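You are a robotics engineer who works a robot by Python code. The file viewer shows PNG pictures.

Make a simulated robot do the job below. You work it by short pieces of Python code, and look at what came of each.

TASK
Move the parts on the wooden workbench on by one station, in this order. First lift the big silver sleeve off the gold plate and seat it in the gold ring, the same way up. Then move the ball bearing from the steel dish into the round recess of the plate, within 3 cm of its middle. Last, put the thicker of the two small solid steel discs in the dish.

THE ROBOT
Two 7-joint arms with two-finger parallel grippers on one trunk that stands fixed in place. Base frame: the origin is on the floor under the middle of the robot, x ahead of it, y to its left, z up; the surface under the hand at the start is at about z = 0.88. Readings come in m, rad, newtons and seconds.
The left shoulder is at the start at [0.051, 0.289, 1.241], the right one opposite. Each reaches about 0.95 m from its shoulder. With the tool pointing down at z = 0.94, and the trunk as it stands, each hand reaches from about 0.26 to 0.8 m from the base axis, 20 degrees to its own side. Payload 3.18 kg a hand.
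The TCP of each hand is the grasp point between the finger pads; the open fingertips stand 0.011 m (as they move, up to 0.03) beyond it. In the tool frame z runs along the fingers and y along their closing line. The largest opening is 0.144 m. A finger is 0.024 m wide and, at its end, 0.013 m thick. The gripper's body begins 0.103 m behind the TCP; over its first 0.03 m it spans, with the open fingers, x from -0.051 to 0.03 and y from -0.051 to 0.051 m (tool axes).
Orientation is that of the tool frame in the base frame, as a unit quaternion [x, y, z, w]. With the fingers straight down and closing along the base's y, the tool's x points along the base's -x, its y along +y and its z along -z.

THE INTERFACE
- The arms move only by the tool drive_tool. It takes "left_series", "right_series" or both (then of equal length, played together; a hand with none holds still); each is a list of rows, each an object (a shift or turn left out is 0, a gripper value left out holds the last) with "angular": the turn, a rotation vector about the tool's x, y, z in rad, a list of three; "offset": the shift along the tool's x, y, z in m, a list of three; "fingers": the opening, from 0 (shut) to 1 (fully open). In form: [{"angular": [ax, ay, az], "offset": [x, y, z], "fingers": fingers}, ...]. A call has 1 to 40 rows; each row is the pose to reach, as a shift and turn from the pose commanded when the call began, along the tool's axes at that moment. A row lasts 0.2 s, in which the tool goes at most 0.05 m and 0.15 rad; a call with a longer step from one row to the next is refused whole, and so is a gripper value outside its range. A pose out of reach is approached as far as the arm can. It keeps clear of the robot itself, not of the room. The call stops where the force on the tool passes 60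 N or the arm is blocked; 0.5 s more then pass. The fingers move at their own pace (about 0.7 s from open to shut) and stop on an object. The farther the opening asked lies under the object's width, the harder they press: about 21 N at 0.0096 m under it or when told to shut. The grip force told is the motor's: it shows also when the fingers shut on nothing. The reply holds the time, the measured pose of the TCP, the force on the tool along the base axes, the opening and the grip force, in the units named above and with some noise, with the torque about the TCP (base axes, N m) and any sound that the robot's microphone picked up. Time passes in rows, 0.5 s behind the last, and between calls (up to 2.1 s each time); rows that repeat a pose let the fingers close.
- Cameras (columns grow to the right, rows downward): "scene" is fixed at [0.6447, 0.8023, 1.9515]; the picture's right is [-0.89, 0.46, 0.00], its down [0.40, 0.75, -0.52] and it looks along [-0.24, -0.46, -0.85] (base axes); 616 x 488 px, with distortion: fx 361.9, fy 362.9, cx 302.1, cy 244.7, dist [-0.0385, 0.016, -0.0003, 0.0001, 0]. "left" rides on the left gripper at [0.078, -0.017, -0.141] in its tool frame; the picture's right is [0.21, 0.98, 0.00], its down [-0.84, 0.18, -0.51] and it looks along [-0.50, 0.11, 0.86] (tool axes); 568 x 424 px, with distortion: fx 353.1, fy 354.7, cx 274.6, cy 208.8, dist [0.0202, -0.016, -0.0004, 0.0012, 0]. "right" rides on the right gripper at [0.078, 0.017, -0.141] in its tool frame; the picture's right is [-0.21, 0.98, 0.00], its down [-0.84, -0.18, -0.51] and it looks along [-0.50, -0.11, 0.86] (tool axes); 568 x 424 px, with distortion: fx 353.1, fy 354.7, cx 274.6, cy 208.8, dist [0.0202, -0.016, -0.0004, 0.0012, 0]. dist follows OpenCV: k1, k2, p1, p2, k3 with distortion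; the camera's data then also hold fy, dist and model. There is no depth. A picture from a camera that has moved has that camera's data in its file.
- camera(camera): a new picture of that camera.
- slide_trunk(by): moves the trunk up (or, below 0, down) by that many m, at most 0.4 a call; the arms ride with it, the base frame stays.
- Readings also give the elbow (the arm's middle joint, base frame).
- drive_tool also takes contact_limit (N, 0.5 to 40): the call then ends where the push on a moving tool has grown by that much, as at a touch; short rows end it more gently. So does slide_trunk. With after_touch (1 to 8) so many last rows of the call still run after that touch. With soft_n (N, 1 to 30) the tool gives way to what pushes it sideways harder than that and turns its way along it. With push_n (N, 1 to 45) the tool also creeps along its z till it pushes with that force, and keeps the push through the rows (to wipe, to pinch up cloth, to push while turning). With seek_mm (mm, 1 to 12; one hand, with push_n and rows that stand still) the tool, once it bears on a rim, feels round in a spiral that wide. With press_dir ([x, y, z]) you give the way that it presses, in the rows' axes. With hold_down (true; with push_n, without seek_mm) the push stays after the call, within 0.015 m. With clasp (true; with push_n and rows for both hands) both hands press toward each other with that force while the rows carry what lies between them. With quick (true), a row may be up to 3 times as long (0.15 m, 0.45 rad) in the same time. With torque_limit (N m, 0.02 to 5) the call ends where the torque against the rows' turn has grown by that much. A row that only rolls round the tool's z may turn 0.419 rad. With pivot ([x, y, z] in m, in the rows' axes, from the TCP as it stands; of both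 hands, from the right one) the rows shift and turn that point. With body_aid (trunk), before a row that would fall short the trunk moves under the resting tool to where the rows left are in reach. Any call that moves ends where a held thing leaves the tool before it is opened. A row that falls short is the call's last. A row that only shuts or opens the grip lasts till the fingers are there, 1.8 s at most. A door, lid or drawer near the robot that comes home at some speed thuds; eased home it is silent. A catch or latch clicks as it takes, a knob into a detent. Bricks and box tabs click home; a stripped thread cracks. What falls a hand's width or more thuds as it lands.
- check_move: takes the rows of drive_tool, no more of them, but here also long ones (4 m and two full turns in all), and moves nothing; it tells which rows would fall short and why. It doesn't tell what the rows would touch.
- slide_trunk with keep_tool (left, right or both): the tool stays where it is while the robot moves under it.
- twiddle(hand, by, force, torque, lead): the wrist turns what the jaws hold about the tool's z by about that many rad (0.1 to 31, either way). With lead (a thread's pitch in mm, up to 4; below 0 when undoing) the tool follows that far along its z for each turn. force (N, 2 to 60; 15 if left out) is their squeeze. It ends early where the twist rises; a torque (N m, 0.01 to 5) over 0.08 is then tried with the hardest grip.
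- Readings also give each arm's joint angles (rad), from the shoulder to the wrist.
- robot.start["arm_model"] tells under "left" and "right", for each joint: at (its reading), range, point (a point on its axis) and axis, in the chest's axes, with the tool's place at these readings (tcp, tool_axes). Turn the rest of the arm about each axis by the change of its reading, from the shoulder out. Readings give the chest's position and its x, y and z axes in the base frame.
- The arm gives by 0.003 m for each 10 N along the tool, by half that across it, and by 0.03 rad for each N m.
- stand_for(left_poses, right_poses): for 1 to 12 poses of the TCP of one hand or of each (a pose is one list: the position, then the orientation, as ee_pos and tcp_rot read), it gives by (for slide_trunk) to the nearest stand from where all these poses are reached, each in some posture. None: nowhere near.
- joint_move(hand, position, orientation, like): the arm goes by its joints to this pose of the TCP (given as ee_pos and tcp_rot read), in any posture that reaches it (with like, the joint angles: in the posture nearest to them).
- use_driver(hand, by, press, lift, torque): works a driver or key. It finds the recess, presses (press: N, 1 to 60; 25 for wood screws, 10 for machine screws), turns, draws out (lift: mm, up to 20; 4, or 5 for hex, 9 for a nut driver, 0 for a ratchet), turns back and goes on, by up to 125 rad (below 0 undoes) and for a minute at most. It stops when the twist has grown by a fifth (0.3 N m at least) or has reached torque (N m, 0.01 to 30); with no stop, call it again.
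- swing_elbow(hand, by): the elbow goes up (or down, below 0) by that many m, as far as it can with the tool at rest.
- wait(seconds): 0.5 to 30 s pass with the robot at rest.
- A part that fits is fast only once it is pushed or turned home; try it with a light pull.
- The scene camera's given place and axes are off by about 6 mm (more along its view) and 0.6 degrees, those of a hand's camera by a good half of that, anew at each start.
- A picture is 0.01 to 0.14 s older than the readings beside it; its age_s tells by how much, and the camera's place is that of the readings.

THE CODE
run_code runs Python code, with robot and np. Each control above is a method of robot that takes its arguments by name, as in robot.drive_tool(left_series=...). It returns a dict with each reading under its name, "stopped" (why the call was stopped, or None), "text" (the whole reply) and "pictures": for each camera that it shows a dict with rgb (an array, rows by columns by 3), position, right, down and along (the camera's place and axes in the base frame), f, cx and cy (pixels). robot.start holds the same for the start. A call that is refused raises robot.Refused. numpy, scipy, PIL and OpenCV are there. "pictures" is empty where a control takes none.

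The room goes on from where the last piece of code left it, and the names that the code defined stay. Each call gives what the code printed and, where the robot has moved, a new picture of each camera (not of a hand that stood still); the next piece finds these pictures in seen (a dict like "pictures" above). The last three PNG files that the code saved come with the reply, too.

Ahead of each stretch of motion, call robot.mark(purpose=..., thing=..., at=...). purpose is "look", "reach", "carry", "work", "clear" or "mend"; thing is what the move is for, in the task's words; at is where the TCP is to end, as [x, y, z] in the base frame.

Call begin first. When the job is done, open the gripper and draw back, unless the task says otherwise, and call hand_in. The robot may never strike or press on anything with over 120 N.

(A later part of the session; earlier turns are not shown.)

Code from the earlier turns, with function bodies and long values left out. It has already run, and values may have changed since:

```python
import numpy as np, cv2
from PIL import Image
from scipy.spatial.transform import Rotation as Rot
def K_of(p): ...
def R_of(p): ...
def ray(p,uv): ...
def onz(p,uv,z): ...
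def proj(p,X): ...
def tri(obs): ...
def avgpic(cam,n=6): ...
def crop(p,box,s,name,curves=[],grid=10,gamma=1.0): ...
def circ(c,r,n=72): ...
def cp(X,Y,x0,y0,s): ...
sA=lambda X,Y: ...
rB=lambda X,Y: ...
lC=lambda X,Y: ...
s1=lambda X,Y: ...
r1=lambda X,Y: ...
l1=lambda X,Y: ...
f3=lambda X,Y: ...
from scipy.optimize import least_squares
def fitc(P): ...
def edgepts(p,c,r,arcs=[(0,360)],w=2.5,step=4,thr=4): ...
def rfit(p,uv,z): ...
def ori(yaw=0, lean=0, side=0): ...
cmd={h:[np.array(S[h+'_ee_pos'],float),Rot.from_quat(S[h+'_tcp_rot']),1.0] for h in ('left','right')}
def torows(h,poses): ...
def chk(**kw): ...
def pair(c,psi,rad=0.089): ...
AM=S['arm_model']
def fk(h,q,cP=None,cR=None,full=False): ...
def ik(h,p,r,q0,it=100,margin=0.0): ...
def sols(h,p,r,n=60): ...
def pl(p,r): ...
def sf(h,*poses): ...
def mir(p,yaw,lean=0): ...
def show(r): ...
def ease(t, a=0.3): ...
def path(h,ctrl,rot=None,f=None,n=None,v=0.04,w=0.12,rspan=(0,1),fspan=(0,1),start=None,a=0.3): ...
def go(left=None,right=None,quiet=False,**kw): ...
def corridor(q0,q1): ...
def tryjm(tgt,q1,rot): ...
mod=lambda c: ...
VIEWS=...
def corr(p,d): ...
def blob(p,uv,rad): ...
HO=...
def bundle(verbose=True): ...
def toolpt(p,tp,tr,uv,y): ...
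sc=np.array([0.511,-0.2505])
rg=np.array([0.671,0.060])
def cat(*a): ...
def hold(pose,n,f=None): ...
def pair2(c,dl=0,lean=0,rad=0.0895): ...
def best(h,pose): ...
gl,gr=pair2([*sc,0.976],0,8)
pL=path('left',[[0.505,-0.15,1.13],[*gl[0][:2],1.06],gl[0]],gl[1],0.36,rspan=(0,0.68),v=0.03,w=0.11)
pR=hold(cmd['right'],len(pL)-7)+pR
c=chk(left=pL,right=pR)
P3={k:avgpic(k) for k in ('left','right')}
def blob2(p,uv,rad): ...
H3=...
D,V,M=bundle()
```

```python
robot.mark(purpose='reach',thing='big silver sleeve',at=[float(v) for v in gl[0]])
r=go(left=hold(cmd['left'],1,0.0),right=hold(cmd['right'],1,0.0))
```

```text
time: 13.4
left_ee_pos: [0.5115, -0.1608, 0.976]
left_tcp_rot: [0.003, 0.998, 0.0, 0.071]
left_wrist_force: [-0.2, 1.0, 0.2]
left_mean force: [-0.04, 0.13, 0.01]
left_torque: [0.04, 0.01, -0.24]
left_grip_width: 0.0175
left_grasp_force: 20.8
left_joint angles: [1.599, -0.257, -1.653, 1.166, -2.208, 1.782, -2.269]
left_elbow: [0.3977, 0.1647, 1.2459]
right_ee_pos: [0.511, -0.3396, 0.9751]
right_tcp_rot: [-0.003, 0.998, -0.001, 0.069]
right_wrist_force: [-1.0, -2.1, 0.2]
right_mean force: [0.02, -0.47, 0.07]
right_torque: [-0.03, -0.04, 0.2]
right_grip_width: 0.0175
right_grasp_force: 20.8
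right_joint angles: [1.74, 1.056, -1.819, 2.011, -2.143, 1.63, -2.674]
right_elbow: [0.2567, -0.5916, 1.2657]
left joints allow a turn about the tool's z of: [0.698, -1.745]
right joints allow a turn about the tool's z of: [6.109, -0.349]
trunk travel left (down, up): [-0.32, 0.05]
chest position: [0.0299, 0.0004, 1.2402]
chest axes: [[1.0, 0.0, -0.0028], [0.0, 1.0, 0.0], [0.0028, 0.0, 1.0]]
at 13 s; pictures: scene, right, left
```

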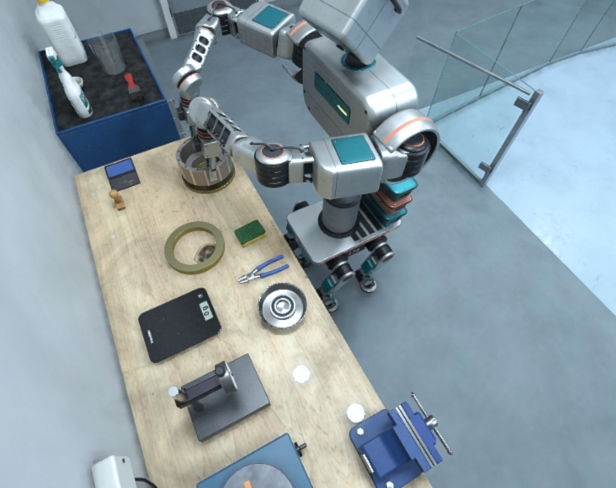

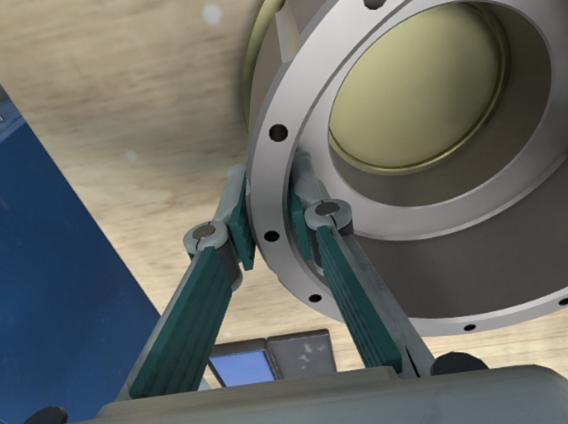

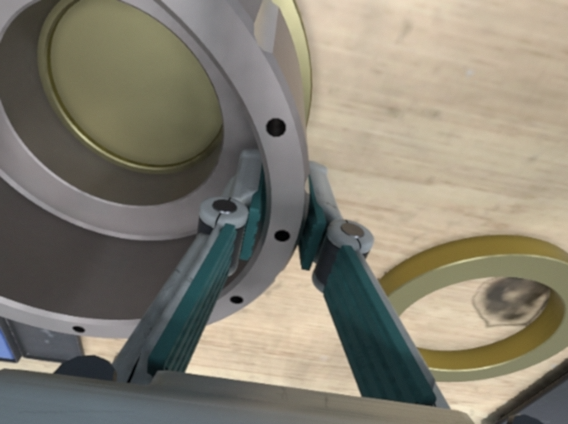

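```python
G0={h:cmd[h][0].copy() for h in cmd}
def both(ctrl,**kw):
    return {h:path(h,[G0[h]+np.array(c) for c in ctrl],**kw) for h in ('left','right')}
dxy=np.array([0.1593,0.3101])
robot.mark(purpose='carry',thing='big silver sleeve',at=[float(v) for v in G0['left']+[*dxy,-0.015]])
b=both([[0,0,0.048]],n=7)
r=go(**b)
```

```text
time: 15.5
left_ee_pos: [0.5128, -0.1612, 1.0236]
left_tcp_rot: [0.006, 0.998, 0.003, 0.07]
left_wrist_force: [-0.2, -1.6, -15.6]
left_torque: [0.19, -0.05, -0.37]
left_grip_width: 0.0175
left_grasp_force: 21.1
left_joint angles: [1.693, -0.258, -1.628, 1.161, -2.152, 1.838, -2.314]
left_elbow: [0.3913, 0.1629, 1.279]
right_ee_pos: [0.5121, -0.3399, 1.0227]
right_tcp_rot: [-0.006, 0.998, -0.001, 0.066]
right_wrist_force: [0.0, 1.2, -13.0]
right_torque: [-0.04, 0.11, 0.31]
right_grip_width: 0.0175
right_grasp_force: 21.1
right_joint angles: [1.829, 1.054, -1.794, 2.004, -2.096, 1.731, -2.742]
right_elbow: [0.2532, -0.5881, 1.2853]
left joints allow a turn about the tool's z of: [0.175, -2.443]
right joints allow a turn about the tool's z of: [6.283, -0.349]
trunk travel left (down, up): [-0.32, 0.05]
chest position: [0.0322, -0.0009, 1.2406]
chest axes: [[1.0, 0.0, -0.0044], [0.0, 1.0, 0.0007], [0.0044, -0.0007, 1.0]]
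at 15 s; pictures: scene, right, left
```

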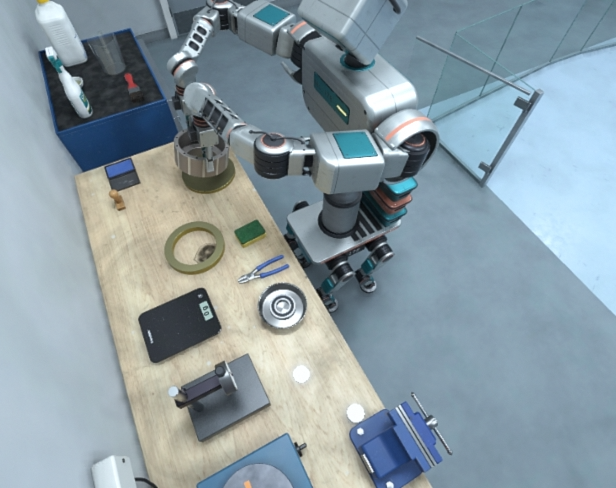

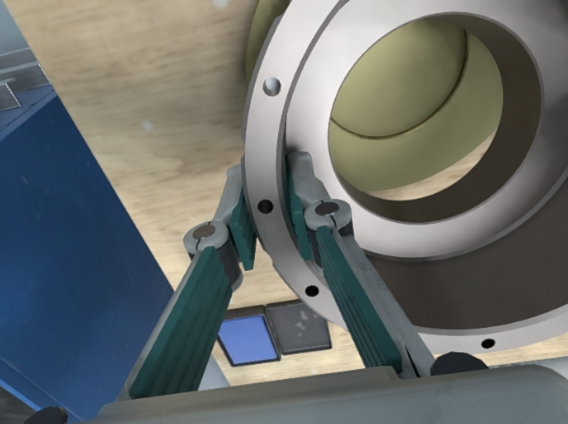

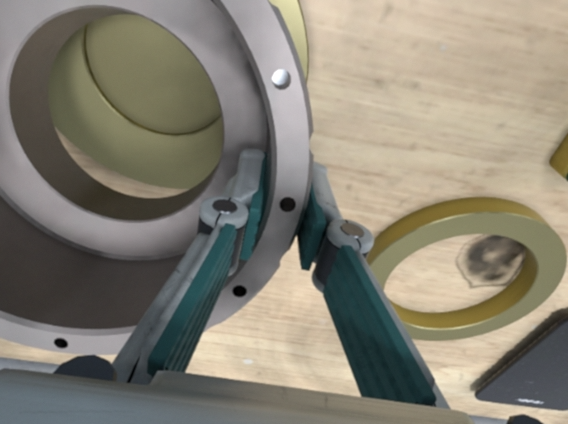

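```python
def cam(p,c): return corr(p,D[c])
def sleeve_pose(obs,x0=None):
    # obs: list of (picture, azimuth deg, uv); pose = top centre + rotation vector
    def res(x):
        Rm=Rot.from_rotvec(x[3:])
        return np.concatenate([proj(p,x[:3]+Rm.apply([0.0901*np.cos(np.radians(a)),0.0901*np.sin(np.radians(a)),0]))[0]-uv for p,a,uv in obs])
    s=least_squares(res,np.r_[(cmd['left'][0]+cmd['right'][0])/2+[0,0,0.02],0,0,0] if x0 is None else x0,x_scale=0.01)
    print('top centre',s.x[:3],'rot deg',np.degrees(s.x[3:]),'rms',np.sqrt(np.mean(s.fun**2)))
    return s.x
def scirc(x,r,dz,n=72): return x[:3]+Rot.from_rotvec(x[3:]).apply(circ([0,0,dz],r,n))
P4={k:cam(seen[k],k) for k in seen}
pr_,pl_=P4['right'],P4['left']
obs=[(pr_,-120,np.array([272,86.5])),(pr_,-90,blob2(pr_,(265,207),10)),(pr_,-60,blob2(pr_,(312,291),9)),(pr_,0,blob2(pr_,(488,343),9)),
     (pl_,120,np.array([281,78])),(pl_,90,blob2(pl_,(288,204),10)),(pl_,60,blob2(pl_,(240,291),9)),(pl_,0,blob2(pl_,(61,343),9))]
x4=sleeve_pose(obs)
bot=scirc(x4,0.072,-0.106); print('lowest',bot[:,2].min(), scirc(x4,0.099,-0.079)[:,2].min())
mods=lambda x:[scirc(x,0.0901,0,12),scirc(x,0.099,0),scirc(x,0.0565,-0.066),scirc(x,0.0565,-0.106),scirc(x,0.099,-0.079)]
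crop(pl_,(0,0,380,400),3,'a.png',mods(x4)); crop(pr_,(180,0,568,400),3,'b.png',mods(x4)); crop(P4['scene'],(160,110,250,205),12,'c.png',mods(x4))
```

```text
top centre [ 0.5012 -0.2499  1.0386] rot deg [  0.1483 -15.2087   0.1217] rms 1.3616233095454482
lowest 0.9174206107387928 0.9363917800281861
at 15 s; pictures: a.png, b.png, c.png
```

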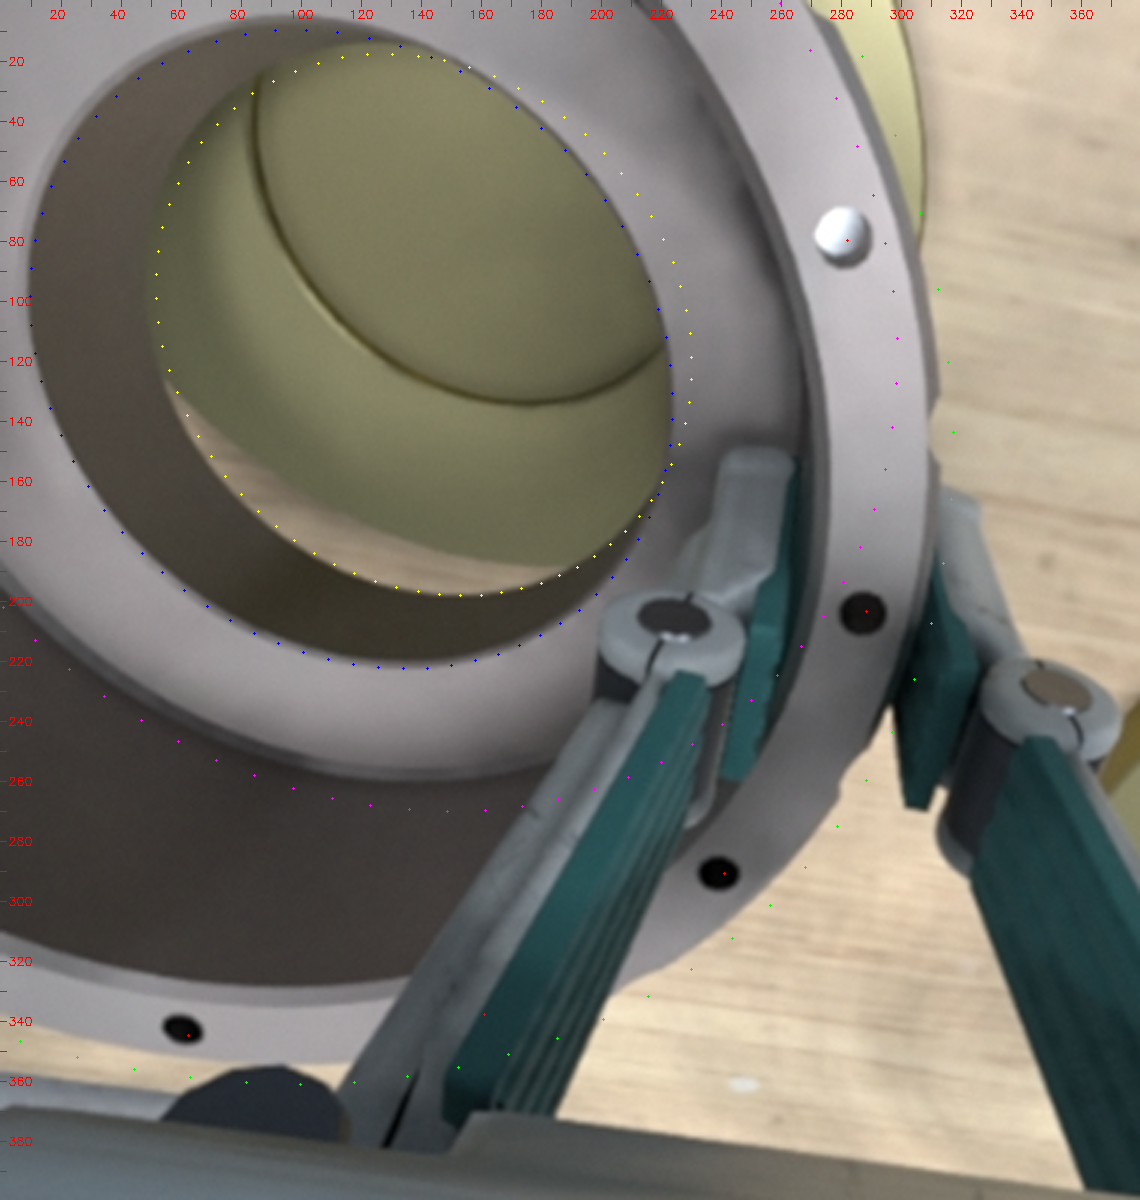

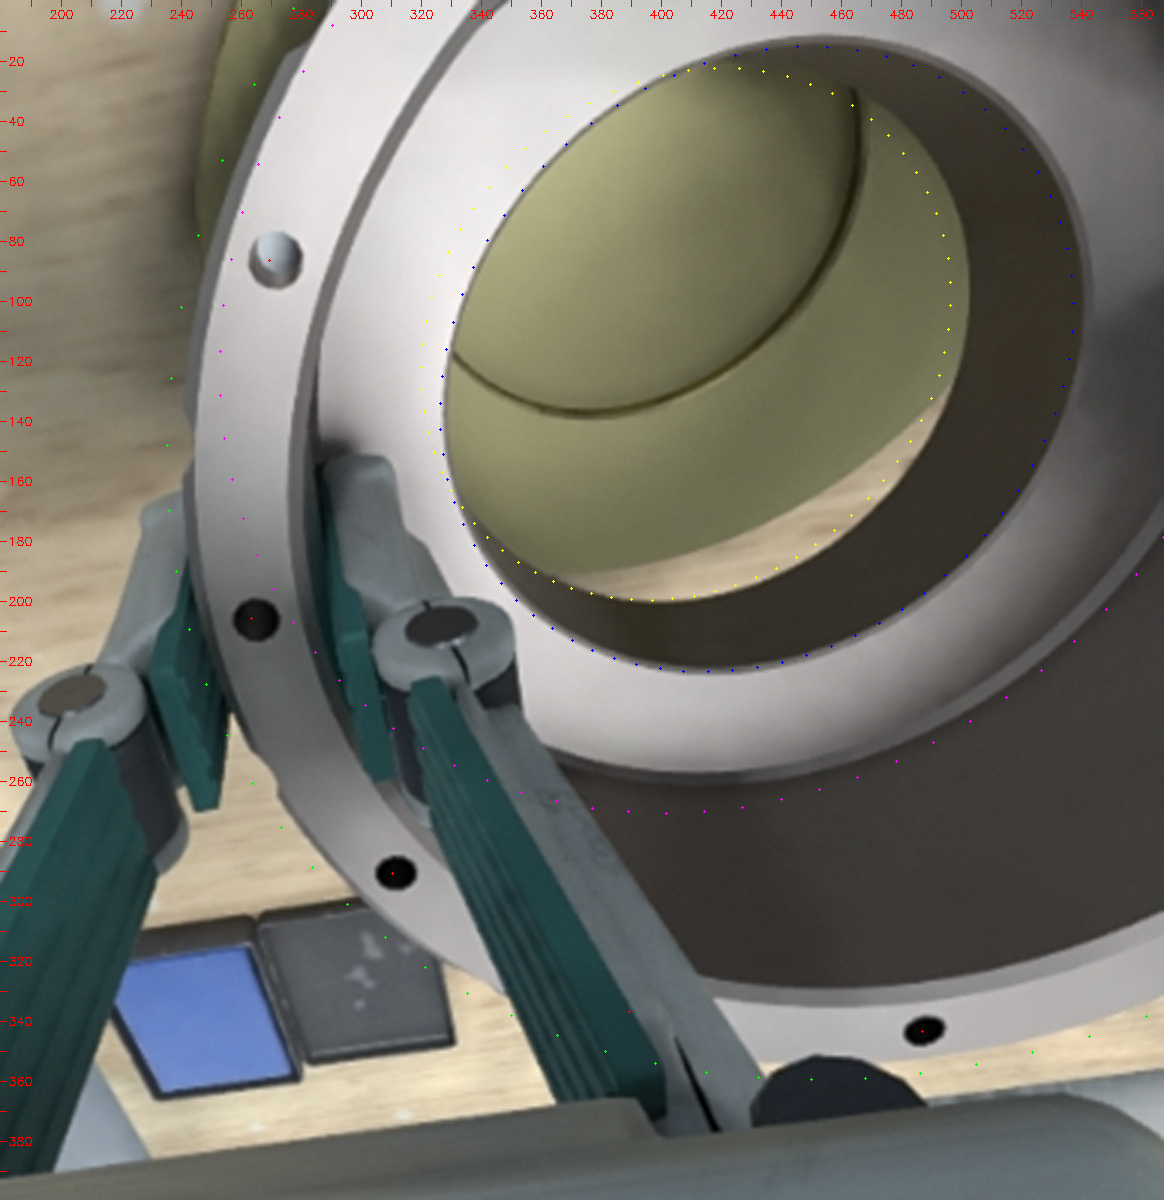

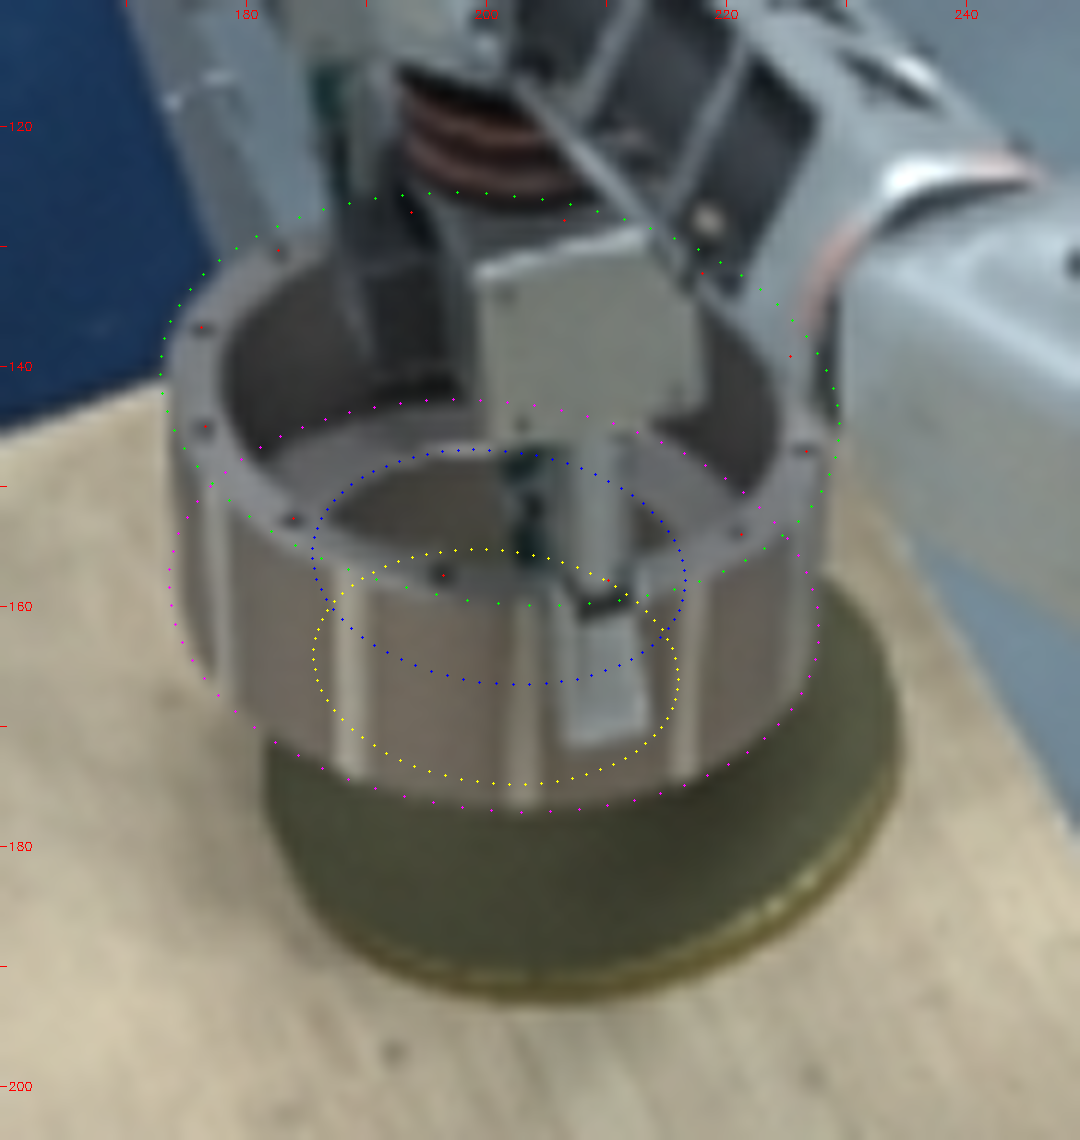

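```python
def track(x,pics,show_=True):
    obs=[]
    for k,azs in (('right',(-120,-90,-60,0,30)),('left',(120,90,60,0,-30))):
        p=pics[k]
        for a in azs:
            X=x[:3]+Rot.from_rotvec(x[3:]).apply([0.0901*np.cos(np.radians(a)),0.0901*np.sin(np.radians(a)),0]); uv=proj(p,X)[0]
            if not(12<uv[0]<556 and 12<uv[1]<360): continue
            rad=0.0045*355/np.linalg.norm(X-p['position'])+1
            with np.errstate(all='ignore'):
                try: b=blob2(p,uv,rad)
                except Exception: continue
            if np.isfinite(b).all() and p['rgb'][int(round(b[1])),int(round(b[0]))].mean()<50: obs.append((p,a,b))
    print([(a,b.round(1)) for p,a,b in obs])
    return sleeve_pose(obs,x)
rr=robot.camera(camera='left'); print(rr['text'])
P5={'left':cam(rr['pictures']['left'],'left'),'right':cam(robot.camera(camera='right')['pictures']['right'],'right')}
print([(a,b.round(1)) for p,a,b in obs])
x5=track(x4,P5)
Image.fromarray(np.hstack([P5['right']['rgb'],P5['left']['rgb']])).save('a.png')
```

```text
taken
[(-120, array([272. ,  86.5])), (-90, array([265.1, 206.3])), (-60, array([311.6, 290.6])), (0, array([487.6, 343.2])), (120, array([281,  78])), (90, array([287.1, 204.2])), (60, array([239.1, 290.6])), (0, array([ 60.5, 342.7]))]
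[(-90, array([265.1, 206.3])), (-60, array([311.6, 290.6])), (0, array([487.6, 343.2])), (90, array([287.2, 204.3])), (60, array([239.1, 290.6])), (0, array([ 60.5, 342.7]))]
top centre [ 0.5011 -0.2498  1.0391] rot deg [ -0.3341 -14.8504  -0.2348] rms 1.195956234891811
at 15 s; pictures: a.png
```

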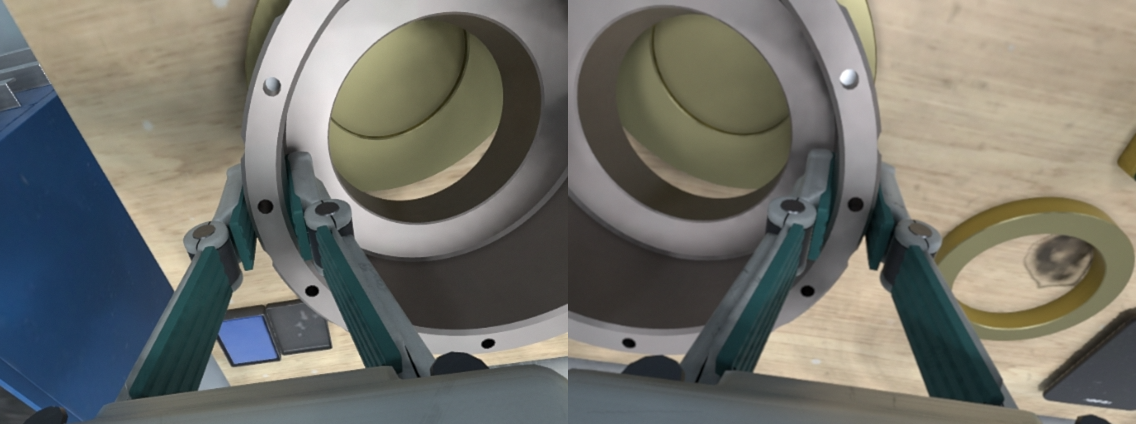

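```python
robot.mark(purpose='mend',thing='big silver sleeve',at=[float(v) for v in G0['left']+[0.002,0,0.001]])
offs=[[-0.002,0,0.0465],[-0.007,0,0.043],[-0.013,0,0.038],[-0.018,0,0.032],[-0.0195,0,0.027],[-0.019,0,0.0225],[-0.016,0,0.0195],[-0.012,0,0.016],[-0.008,0,0.012],[-0.004,0,0.008],[-0.001,0,0.0045],[0.001,0,0.002],[0.002,0,0.001]]
b={h:[(G0[h]+np.array(o),cmd[h][1],0.0) for o in offs] for h in cmd}
c=chk(**b)
if 'every row' in c['text']: r=go(**b)
```

```text
every row is in reach
time: 18.5
left_ee_pos: [0.5104, -0.1613, 0.9808]
left_tcp_rot: [0.003, 0.998, -0.001, 0.069]
left_wrist_force: [-3.8, -1.4, -2.5]
left_torque: [0.02, 0.09, -0.34]
left_grip_width: 0.0175
left_grasp_force: 20.9
left_joint angles: [1.607, -0.258, -1.648, 1.161, -2.197, 1.791, -2.279]
left_elbow: [0.3974, 0.1671, 1.2513]
right_ee_pos: [0.513, -0.3396, 0.9822]
right_tcp_rot: [-0.002, 0.997, 0.0, 0.071]
right_wrist_force: [-3.8, -1.4, -1.2]
right_torque: [-0.13, 0.18, 0.34]
right_grip_width: 0.0175
right_grasp_force: 20.4
right_joint angles: [1.745, 1.058, -1.81, 2.009, -2.142, 1.642, -2.683]
right_elbow: [0.2567, -0.59, 1.2681]
left joints allow a turn about the tool's z of: [0.698, -1.745]
right joints allow a turn about the tool's z of: [6.109, -0.349]
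trunk travel left (down, up): [-0.32, 0.05]
chest position: [0.0298, -0.0002, 1.2402]
chest axes: [[1.0, 0.0, -0.0025], [0.0, 1.0, 0.0001], [0.0025, -0.0001, 1.0]]
at 18 s; pictures: scene, right, left
```

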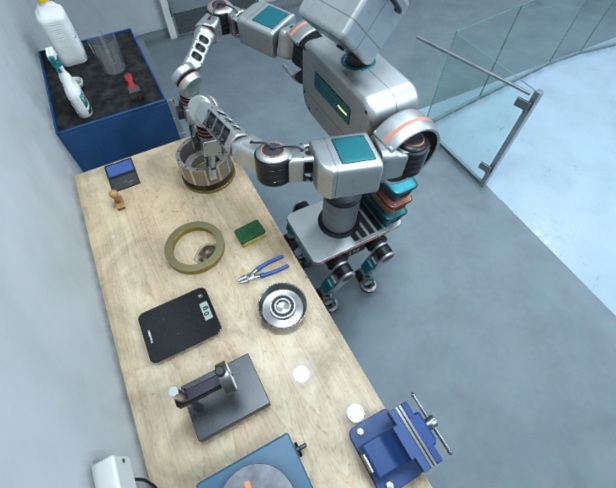

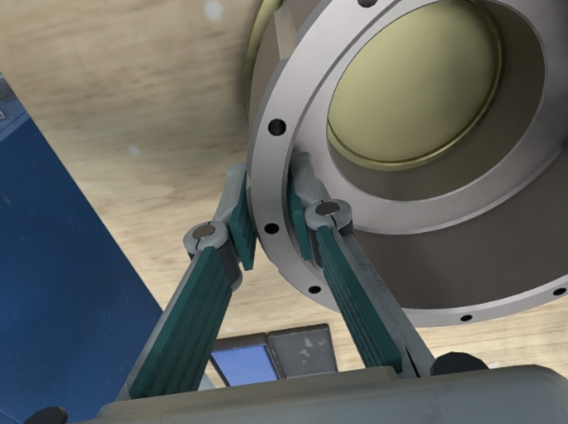

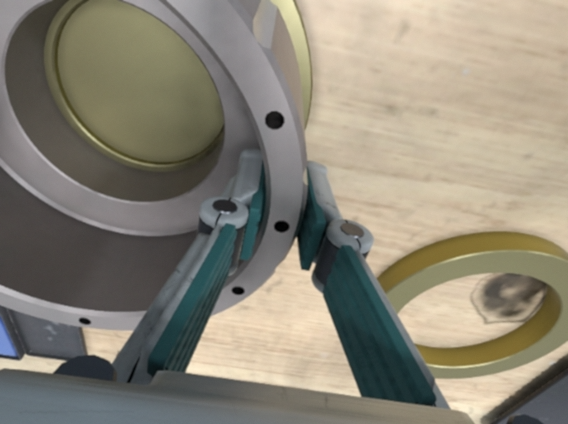

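```python
P6={k:cam(seen[k],k) for k in seen}
x6=track(np.r_[0.5104,-0.2493,0.998,0,0,0],P6); x6=track(x6,P6)
cx=x6[0]
gl=(np.array([cx+0.0045,-0.161,0.975]),ori(0,5),0.22); gr=(np.array([cx-0.0055,-0.340,0.975]),ori(0,5),0.22)
robot.mark(purpose='mend',thing='big silver sleeve',at=[float(v) for v in gl[0]])
if abs(np.degrees(x6[4]))<2:
    b={}
    for h,g in (('left',gl),('right',gr)):
        st=(cmd[h][0],cmd[h][1],0.22)
        b[h]=[st]+path(h,[g[0]],g[1],0.22,n=3,start=st)
    r=go(**b)
```

```text
[(-120, array([276.6, 127. ])), (-90, array([271.2, 228.1])), (-60, array([314.3, 289.3])), (0, array([466. , 317.6])), (120, array([274.1, 119.8])), (90, array([281.2, 226. ])), (60, array([237.6, 290.2])), (0, array([ 84.2, 320.7]))]
top centre [ 0.5117 -0.2497  0.9986] rot deg [ 0.2445 -0.234   0.3345] rms 0.5194339729438682
[(-120, array([276.6, 127. ])), (-90, array([271.2, 228.1])), (-60, array([314.3, 289.3])), (0, array([466. , 317.6])), (120, array([274.1, 119.8])), (90, array([281.2, 226. ])), (60, array([237.6, 290.2])), (0, array([ 84.2, 320.7]))]
top centre [ 0.5117 -0.2497  0.9986] rot deg [ 0.2445 -0.234   0.3345] rms 0.5194355492910394
time: 21.3
left_ee_pos: [0.5156, -0.1623, 0.9754]
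left_tcp_rot: [0.0, 0.999, 0.001, 0.044]
left_wrist_force: [-0.5, -0.9, -0.3]
left_torque: [0.03, 0.0, -0.01]
left_grip_width: 0.0323
left_grasp_force: 0.1
left_joint angles: [1.595, -0.278, -1.649, 1.084, -2.162, 1.799, -2.339]
left_elbow: [0.3931, 0.1581, 1.245]
right_ee_pos: [0.5063, -0.3405, 0.9756]
right_tcp_rot: [-0.001, 0.999, -0.001, 0.046]
right_wrist_force: [-0.7, 0.4, -0.3]
right_torque: [0.01, -0.02, 0.0]
right_grip_width: 0.0313
right_grasp_force: 0.0
right_joint angles: [1.74, 1.044, -1.817, 1.983, -2.112, 1.663, -2.707]
right_elbow: [0.2568, -0.5879, 1.2641]
left joints allow a turn about the tool's z of: [0.698, -1.571]
right joints allow a turn about the tool's z of: [6.109, -0.349]
trunk travel left (down, up): [-0.319, 0.05]
chest position: [0.0311, -0.0003, 1.2393]
chest axes: [[1.0, 0.0, -0.003], [0.0, 1.0, 0.0002], [0.003, -0.0002, 1.0]]
at 21 s; pictures: scene, right, left
```

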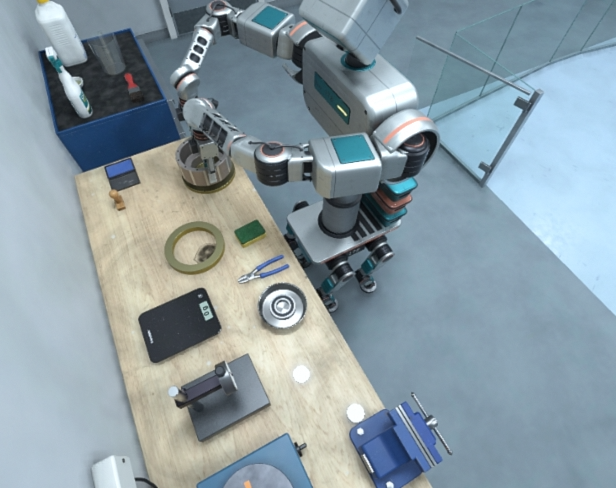

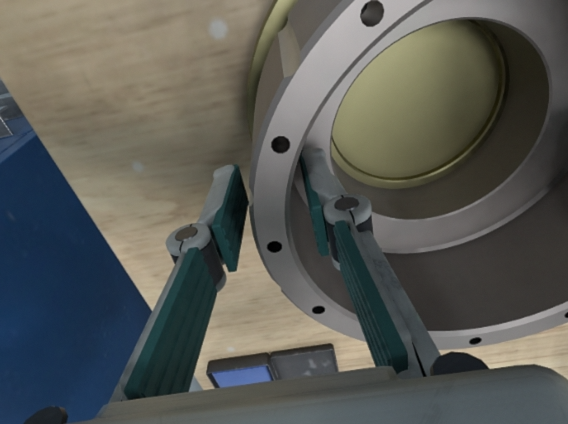

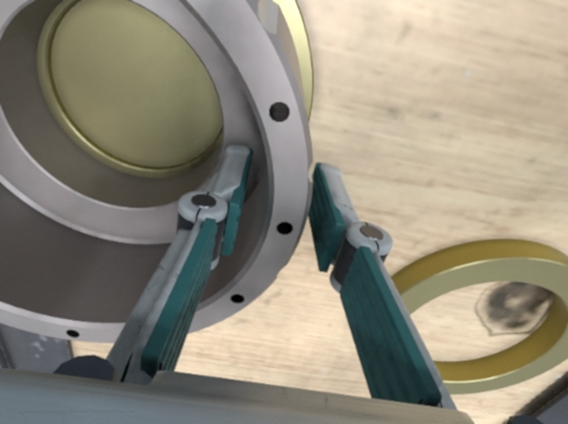

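```python
P7={k:cam(seen[k],k) for k in seen}
x7=track(x6,P7)
b={'left':[(cmd['left'][0]+[0,0.001,0],cmd['left'][1],0.0)]*3,'right':[(cmd['right'][0]+[0,0.0005,0],cmd['right'][1],0.0)]*3}
r=go(**b)
```

```text
[(-120, array([280.1, 144.2])), (-90, array([274.1, 246.3])), (-60, array([318. , 309.5])), (0, array([474.9, 340.5])), (120, array([278.8, 111.6])), (90, array([284.3, 227.7])), (60, array([237. , 298.1])), (0, array([ 72.4, 333.1]))]
top centre [ 0.5128 -0.25    0.9976] rot deg [-0.37   -0.7801  0.2479] rms 1.305536753073068
time: 22.1
left_ee_pos: [0.5157, -0.1621, 0.9752]
left_tcp_rot: [0.005, 0.999, 0.0, 0.044]
left_wrist_force: [-0.7, -1.6, -0.4]
left_mean force: [0.25, -1.1, 0.26]
left_torque: [-0.02, 0.01, -0.33]
left_grip_width: 0.0177
left_grasp_force: 20.7
left_joint angles: [1.595, -0.276, -1.649, 1.086, -2.161, 1.798, -2.347]
left_elbow: [0.3908, 0.1584, 1.246]
right_ee_pos: [0.507, -0.3397, 0.976]
right_tcp_rot: [0.001, 0.999, 0.0, 0.045]
right_wrist_force: [0.6, -2.5, 0.1]
right_mean force: [0.24, -0.78, -0.37]
right_torque: [0.04, 0.01, -0.18]
right_grip_width: 0.0172
right_grasp_force: 20.8
right_joint angles: [1.738, 1.042, -1.817, 1.981, -2.114, 1.663, -2.702]
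right_elbow: [0.2577, -0.5845, 1.2654]
left joints allow a turn about the tool's z of: [0.698, -1.571]
right joints allow a turn about the tool's z of: [6.109, -0.349]
trunk travel left (down, up): [-0.319, 0.05]
chest position: [0.0311, -0.0004, 1.2393]
chest axes: [[1.0, 0.0, -0.003], [0.0, 1.0, 0.0002], [0.003, -0.0002, 1.0]]
at 22 s; pictures: scene, right, left
```

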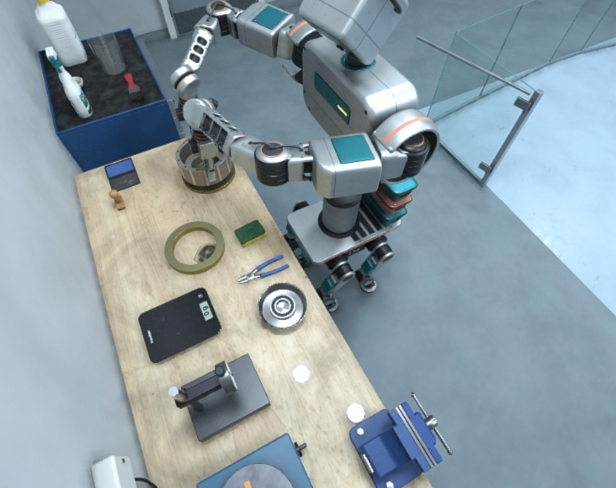

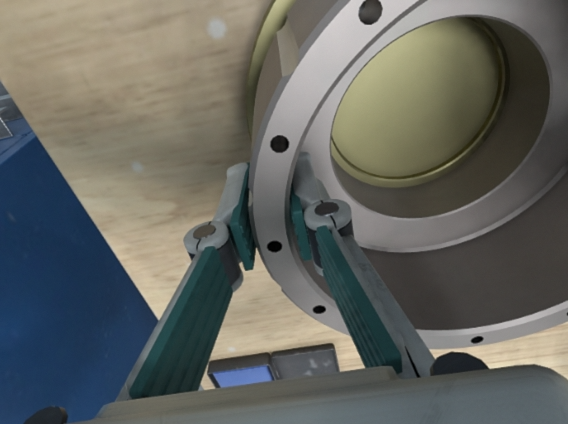

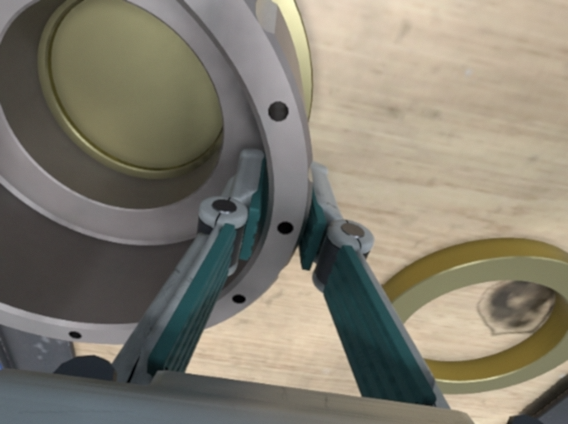

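```python
G0={h:cmd[h][0].copy() for h in cmd}
robot.mark(purpose='carry',thing='big silver sleeve',at=[float(v) for v in G0['left']+[*dxy,-0.015]])
r=go(**both([[0,0,0.048]],n=8))
```

```text
time: 24.0
left_ee_pos: [0.5157, -0.1602, 1.0205]
left_tcp_rot: [0.007, 0.999, 0.002, 0.038]
left_wrist_force: [-3.2, -2.8, -14.5]
left_torque: [0.02, 0.16, -0.4]
left_grip_width: 0.0175
left_grasp_force: 20.8
left_joint angles: [1.684, -0.274, -1.627, 1.086, -2.105, 1.855, -2.389]
left_elbow: [0.3918, 0.1612, 1.2777]
right_ee_pos: [0.5055, -0.3406, 1.0218]
right_tcp_rot: [0.002, 0.999, 0.0, 0.046]
right_wrist_force: [4.0, 2.7, -13.2]
right_torque: [0.05, -0.18, -0.28]
right_grip_width: 0.0172
right_grasp_force: 20.7
right_joint angles: [1.827, 1.044, -1.792, 1.984, -2.077, 1.763, -2.751]
right_elbow: [0.2552, -0.5891, 1.2869]
left joints allow a turn about the tool's z of: [0.0, -2.269]
right joints allow a turn about the tool's z of: [6.283, -0.175]
trunk travel left (down, up): [-0.319, 0.05]
chest position: [0.033, -0.001, 1.2409]
chest axes: [[1.0, 0.0, -0.0044], [0.0, 1.0, 0.0007], [0.0044, -0.0007, 1.0]]
at 24 s; pictures: scene, right, left
```

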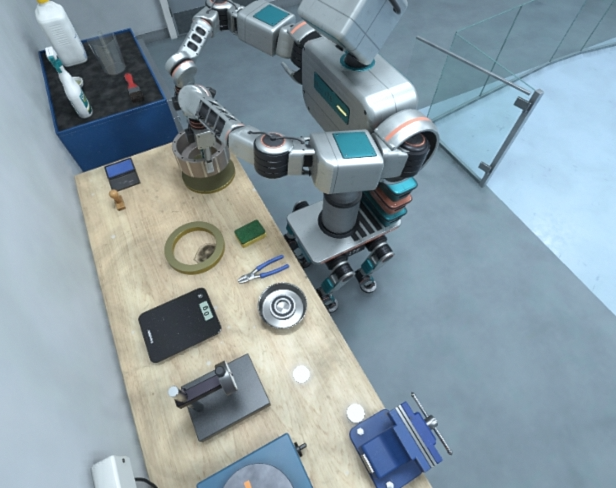

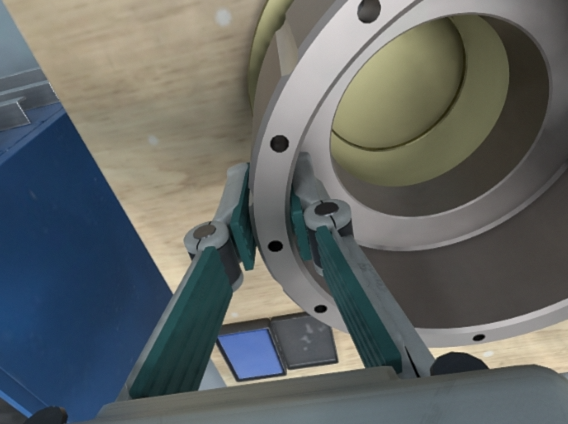

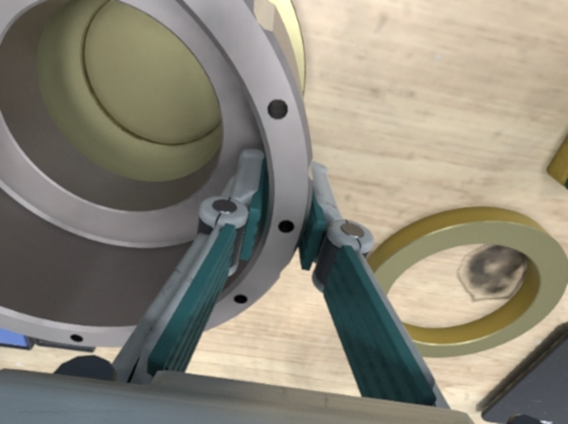

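```python
P8={k:cam(seen[k],k) for k in seen}
x8=track(x7+[0,0,0.047,0,0,0],P8); x8=track(x8,P8)
```

```text
[(-120, array([279. , 143.3])), (-90, array([274.9, 245.9])), (-60, array([320.1, 308.5])), (0, array([478.5, 337.2])), (90, array([285.8, 226.1])), (60, array([240.1, 298.5]))]
top centre [ 0.5115 -0.2487  1.0447] rot deg [-0.1983  0.7404  0.7283] rms 0.43354179679076976
[(-120, array([279. , 143.3])), (-90, array([274.9, 245.9])), (-60, array([320.1, 308.5])), (0, array([478.5, 337.2])), (90, array([285.8, 226.1])), (60, array([240.1, 298.5])), (0, array([ 76.2, 338.2]))]
top centre [ 0.5119 -0.2487  1.0443] rot deg [-0.1805  0.3214  0.7579] rms 0.5309099619247448
at 24 s; pictures: none, as the robot has not moved
```

```python
d=[0.158,0.310]
b=both([[d[0]*0.5,d[1]*0.5,0.05],[d[0],d[1],0.05],[d[0],d[1],0.024]],v=0.022,a=0.35)
c=chk(**b); print(len(b['left']))
if 'every row' in c['text']:
    r=go(**b)
```

```text
every row is in reach
22
time: 28.7
left_ee_pos: [0.6739, 0.1497, 0.9962]
left_tcp_rot: [0.008, 0.999, 0.001, 0.037]
left_wrist_force: [-4.3, -2.6, -14.2]
left_torque: [-0.04, 0.21, -0.44]
left_grip_width: 0.0175
left_grasp_force: 21.0
left_joint angles: [1.639, 0.33, -1.669, 1.171, -2.093, 1.778, -2.869]
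left_elbow: [0.4054, 0.3777, 1.2616]
right_ee_pos: [0.6658, -0.0303, 0.9959]
right_tcp_rot: [0.004, 0.999, 0.0, 0.046]
right_wrist_force: [5.8, 2.5, -14.5]
right_torque: [0.06, -0.2, -0.34]
right_grip_width: 0.017
right_grasp_force: 20.7
right_joint angles: [1.665, 0.059, -1.728, 1.0, -2.019, 1.728, -2.728]
right_elbow: [0.4183, -0.2765, 1.2689]
left joints allow a turn about the tool's z of: [0.175, -6.109]
right joints allow a turn about the tool's z of: [5.934, -0.175]
trunk travel left (down, up): [-0.319, 0.05]
chest position: [0.0327, -0.0005, 1.2407]
chest axes: [[1.0, 0.0, -0.005], [0.0, 1.0, -0.0002], [0.005, 0.0002, 1.0]]
at 29 s; pictures: scene, right, left
```

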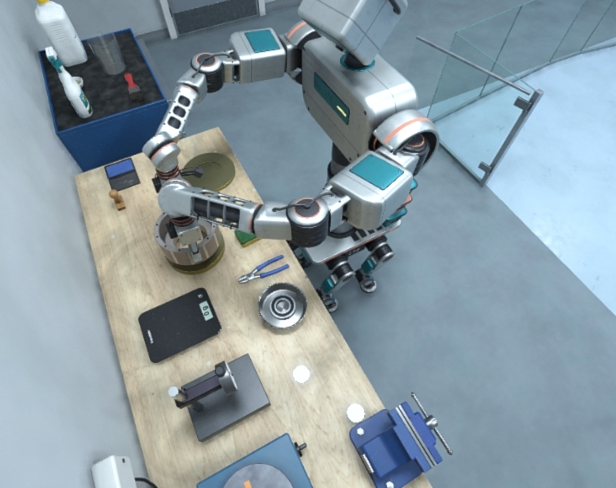

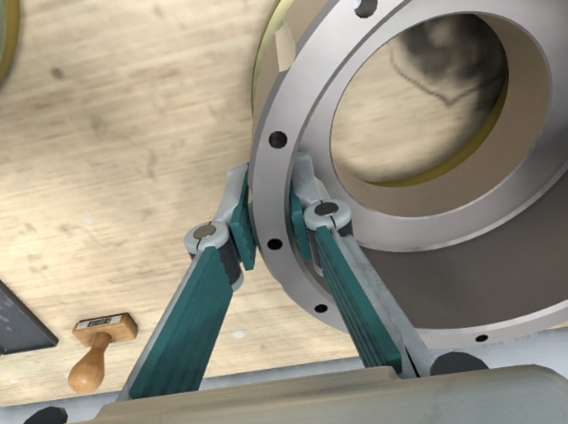

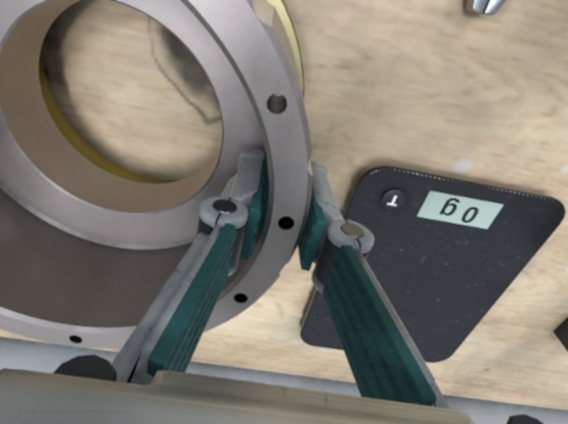

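```python
P9={k:cam(avgpic(k,4),k) for k in ('left','right','scene')}
x9=track(x8+[0.159,0.310,-0.025,0,0,0],P9); x9=track(x9,P9)
print('bottom centre',scirc(x9,0,-0.106,1))
ringm=[circ([*M[5:7],0.881],0.0752,120),circ([*M[5:7],0.904],0.1003,120),circ([*M[5:7],0.881],0.1003,120),scirc(x9,0.0565,-0.106,120),scirc(x9,0.0565,-0.066,120),np.array([[0.6897,0.0987,0.881]])]
crop(P9['left'],(0,0,320,230),4,'a.png',ringm); crop(P9['right'],(240,0,568,230),4,'b.png',ringm)
crop(P9['scene'],(145,140,250,285),8,'c.png',[circ([*M[5:7],0.904],0.1003),circ([*M[5:7],0.881],0.1003),scirc(x9,0.0901,0,12),scirc(x9,0.099,-0.079),circ([0.5104,-0.2493,0.892],0.106),circ([0.5104,-0.2493,0.892],0.053)])
```

```text
[(-120, array([277.5, 139.4])), (-90, array([274.4, 243.9])), (-60, array([320.7, 308.1])), (0, array([481.3, 338. ])), (90, array([285.6, 222.8])), (60, array([240.3, 297.7])), (0, array([ 75.3, 338.9]))]
top centre [0.6699 0.0613 1.0185] rot deg [ 0.0686 -1.152   0.6217] rms 0.9617664349545073
[(-120, array([277.5, 139.4])), (-90, array([274.4, 243.9])), (-60, array([320.7, 308.1])), (0, array([481.3, 338. ])), (90, array([285.6, 222.8])), (60, array([240.3, 297.7])), (0, array([ 75.3, 338.9]))]
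top centre [0.6699 0.0613 1.0185] rot deg [ 0.0685 -1.1516  0.6216] rms 0.9617140984871226
bottom centre [[0.672  0.0614 0.9126]]
at 29 s; pictures: a.png, b.png, c.png
```

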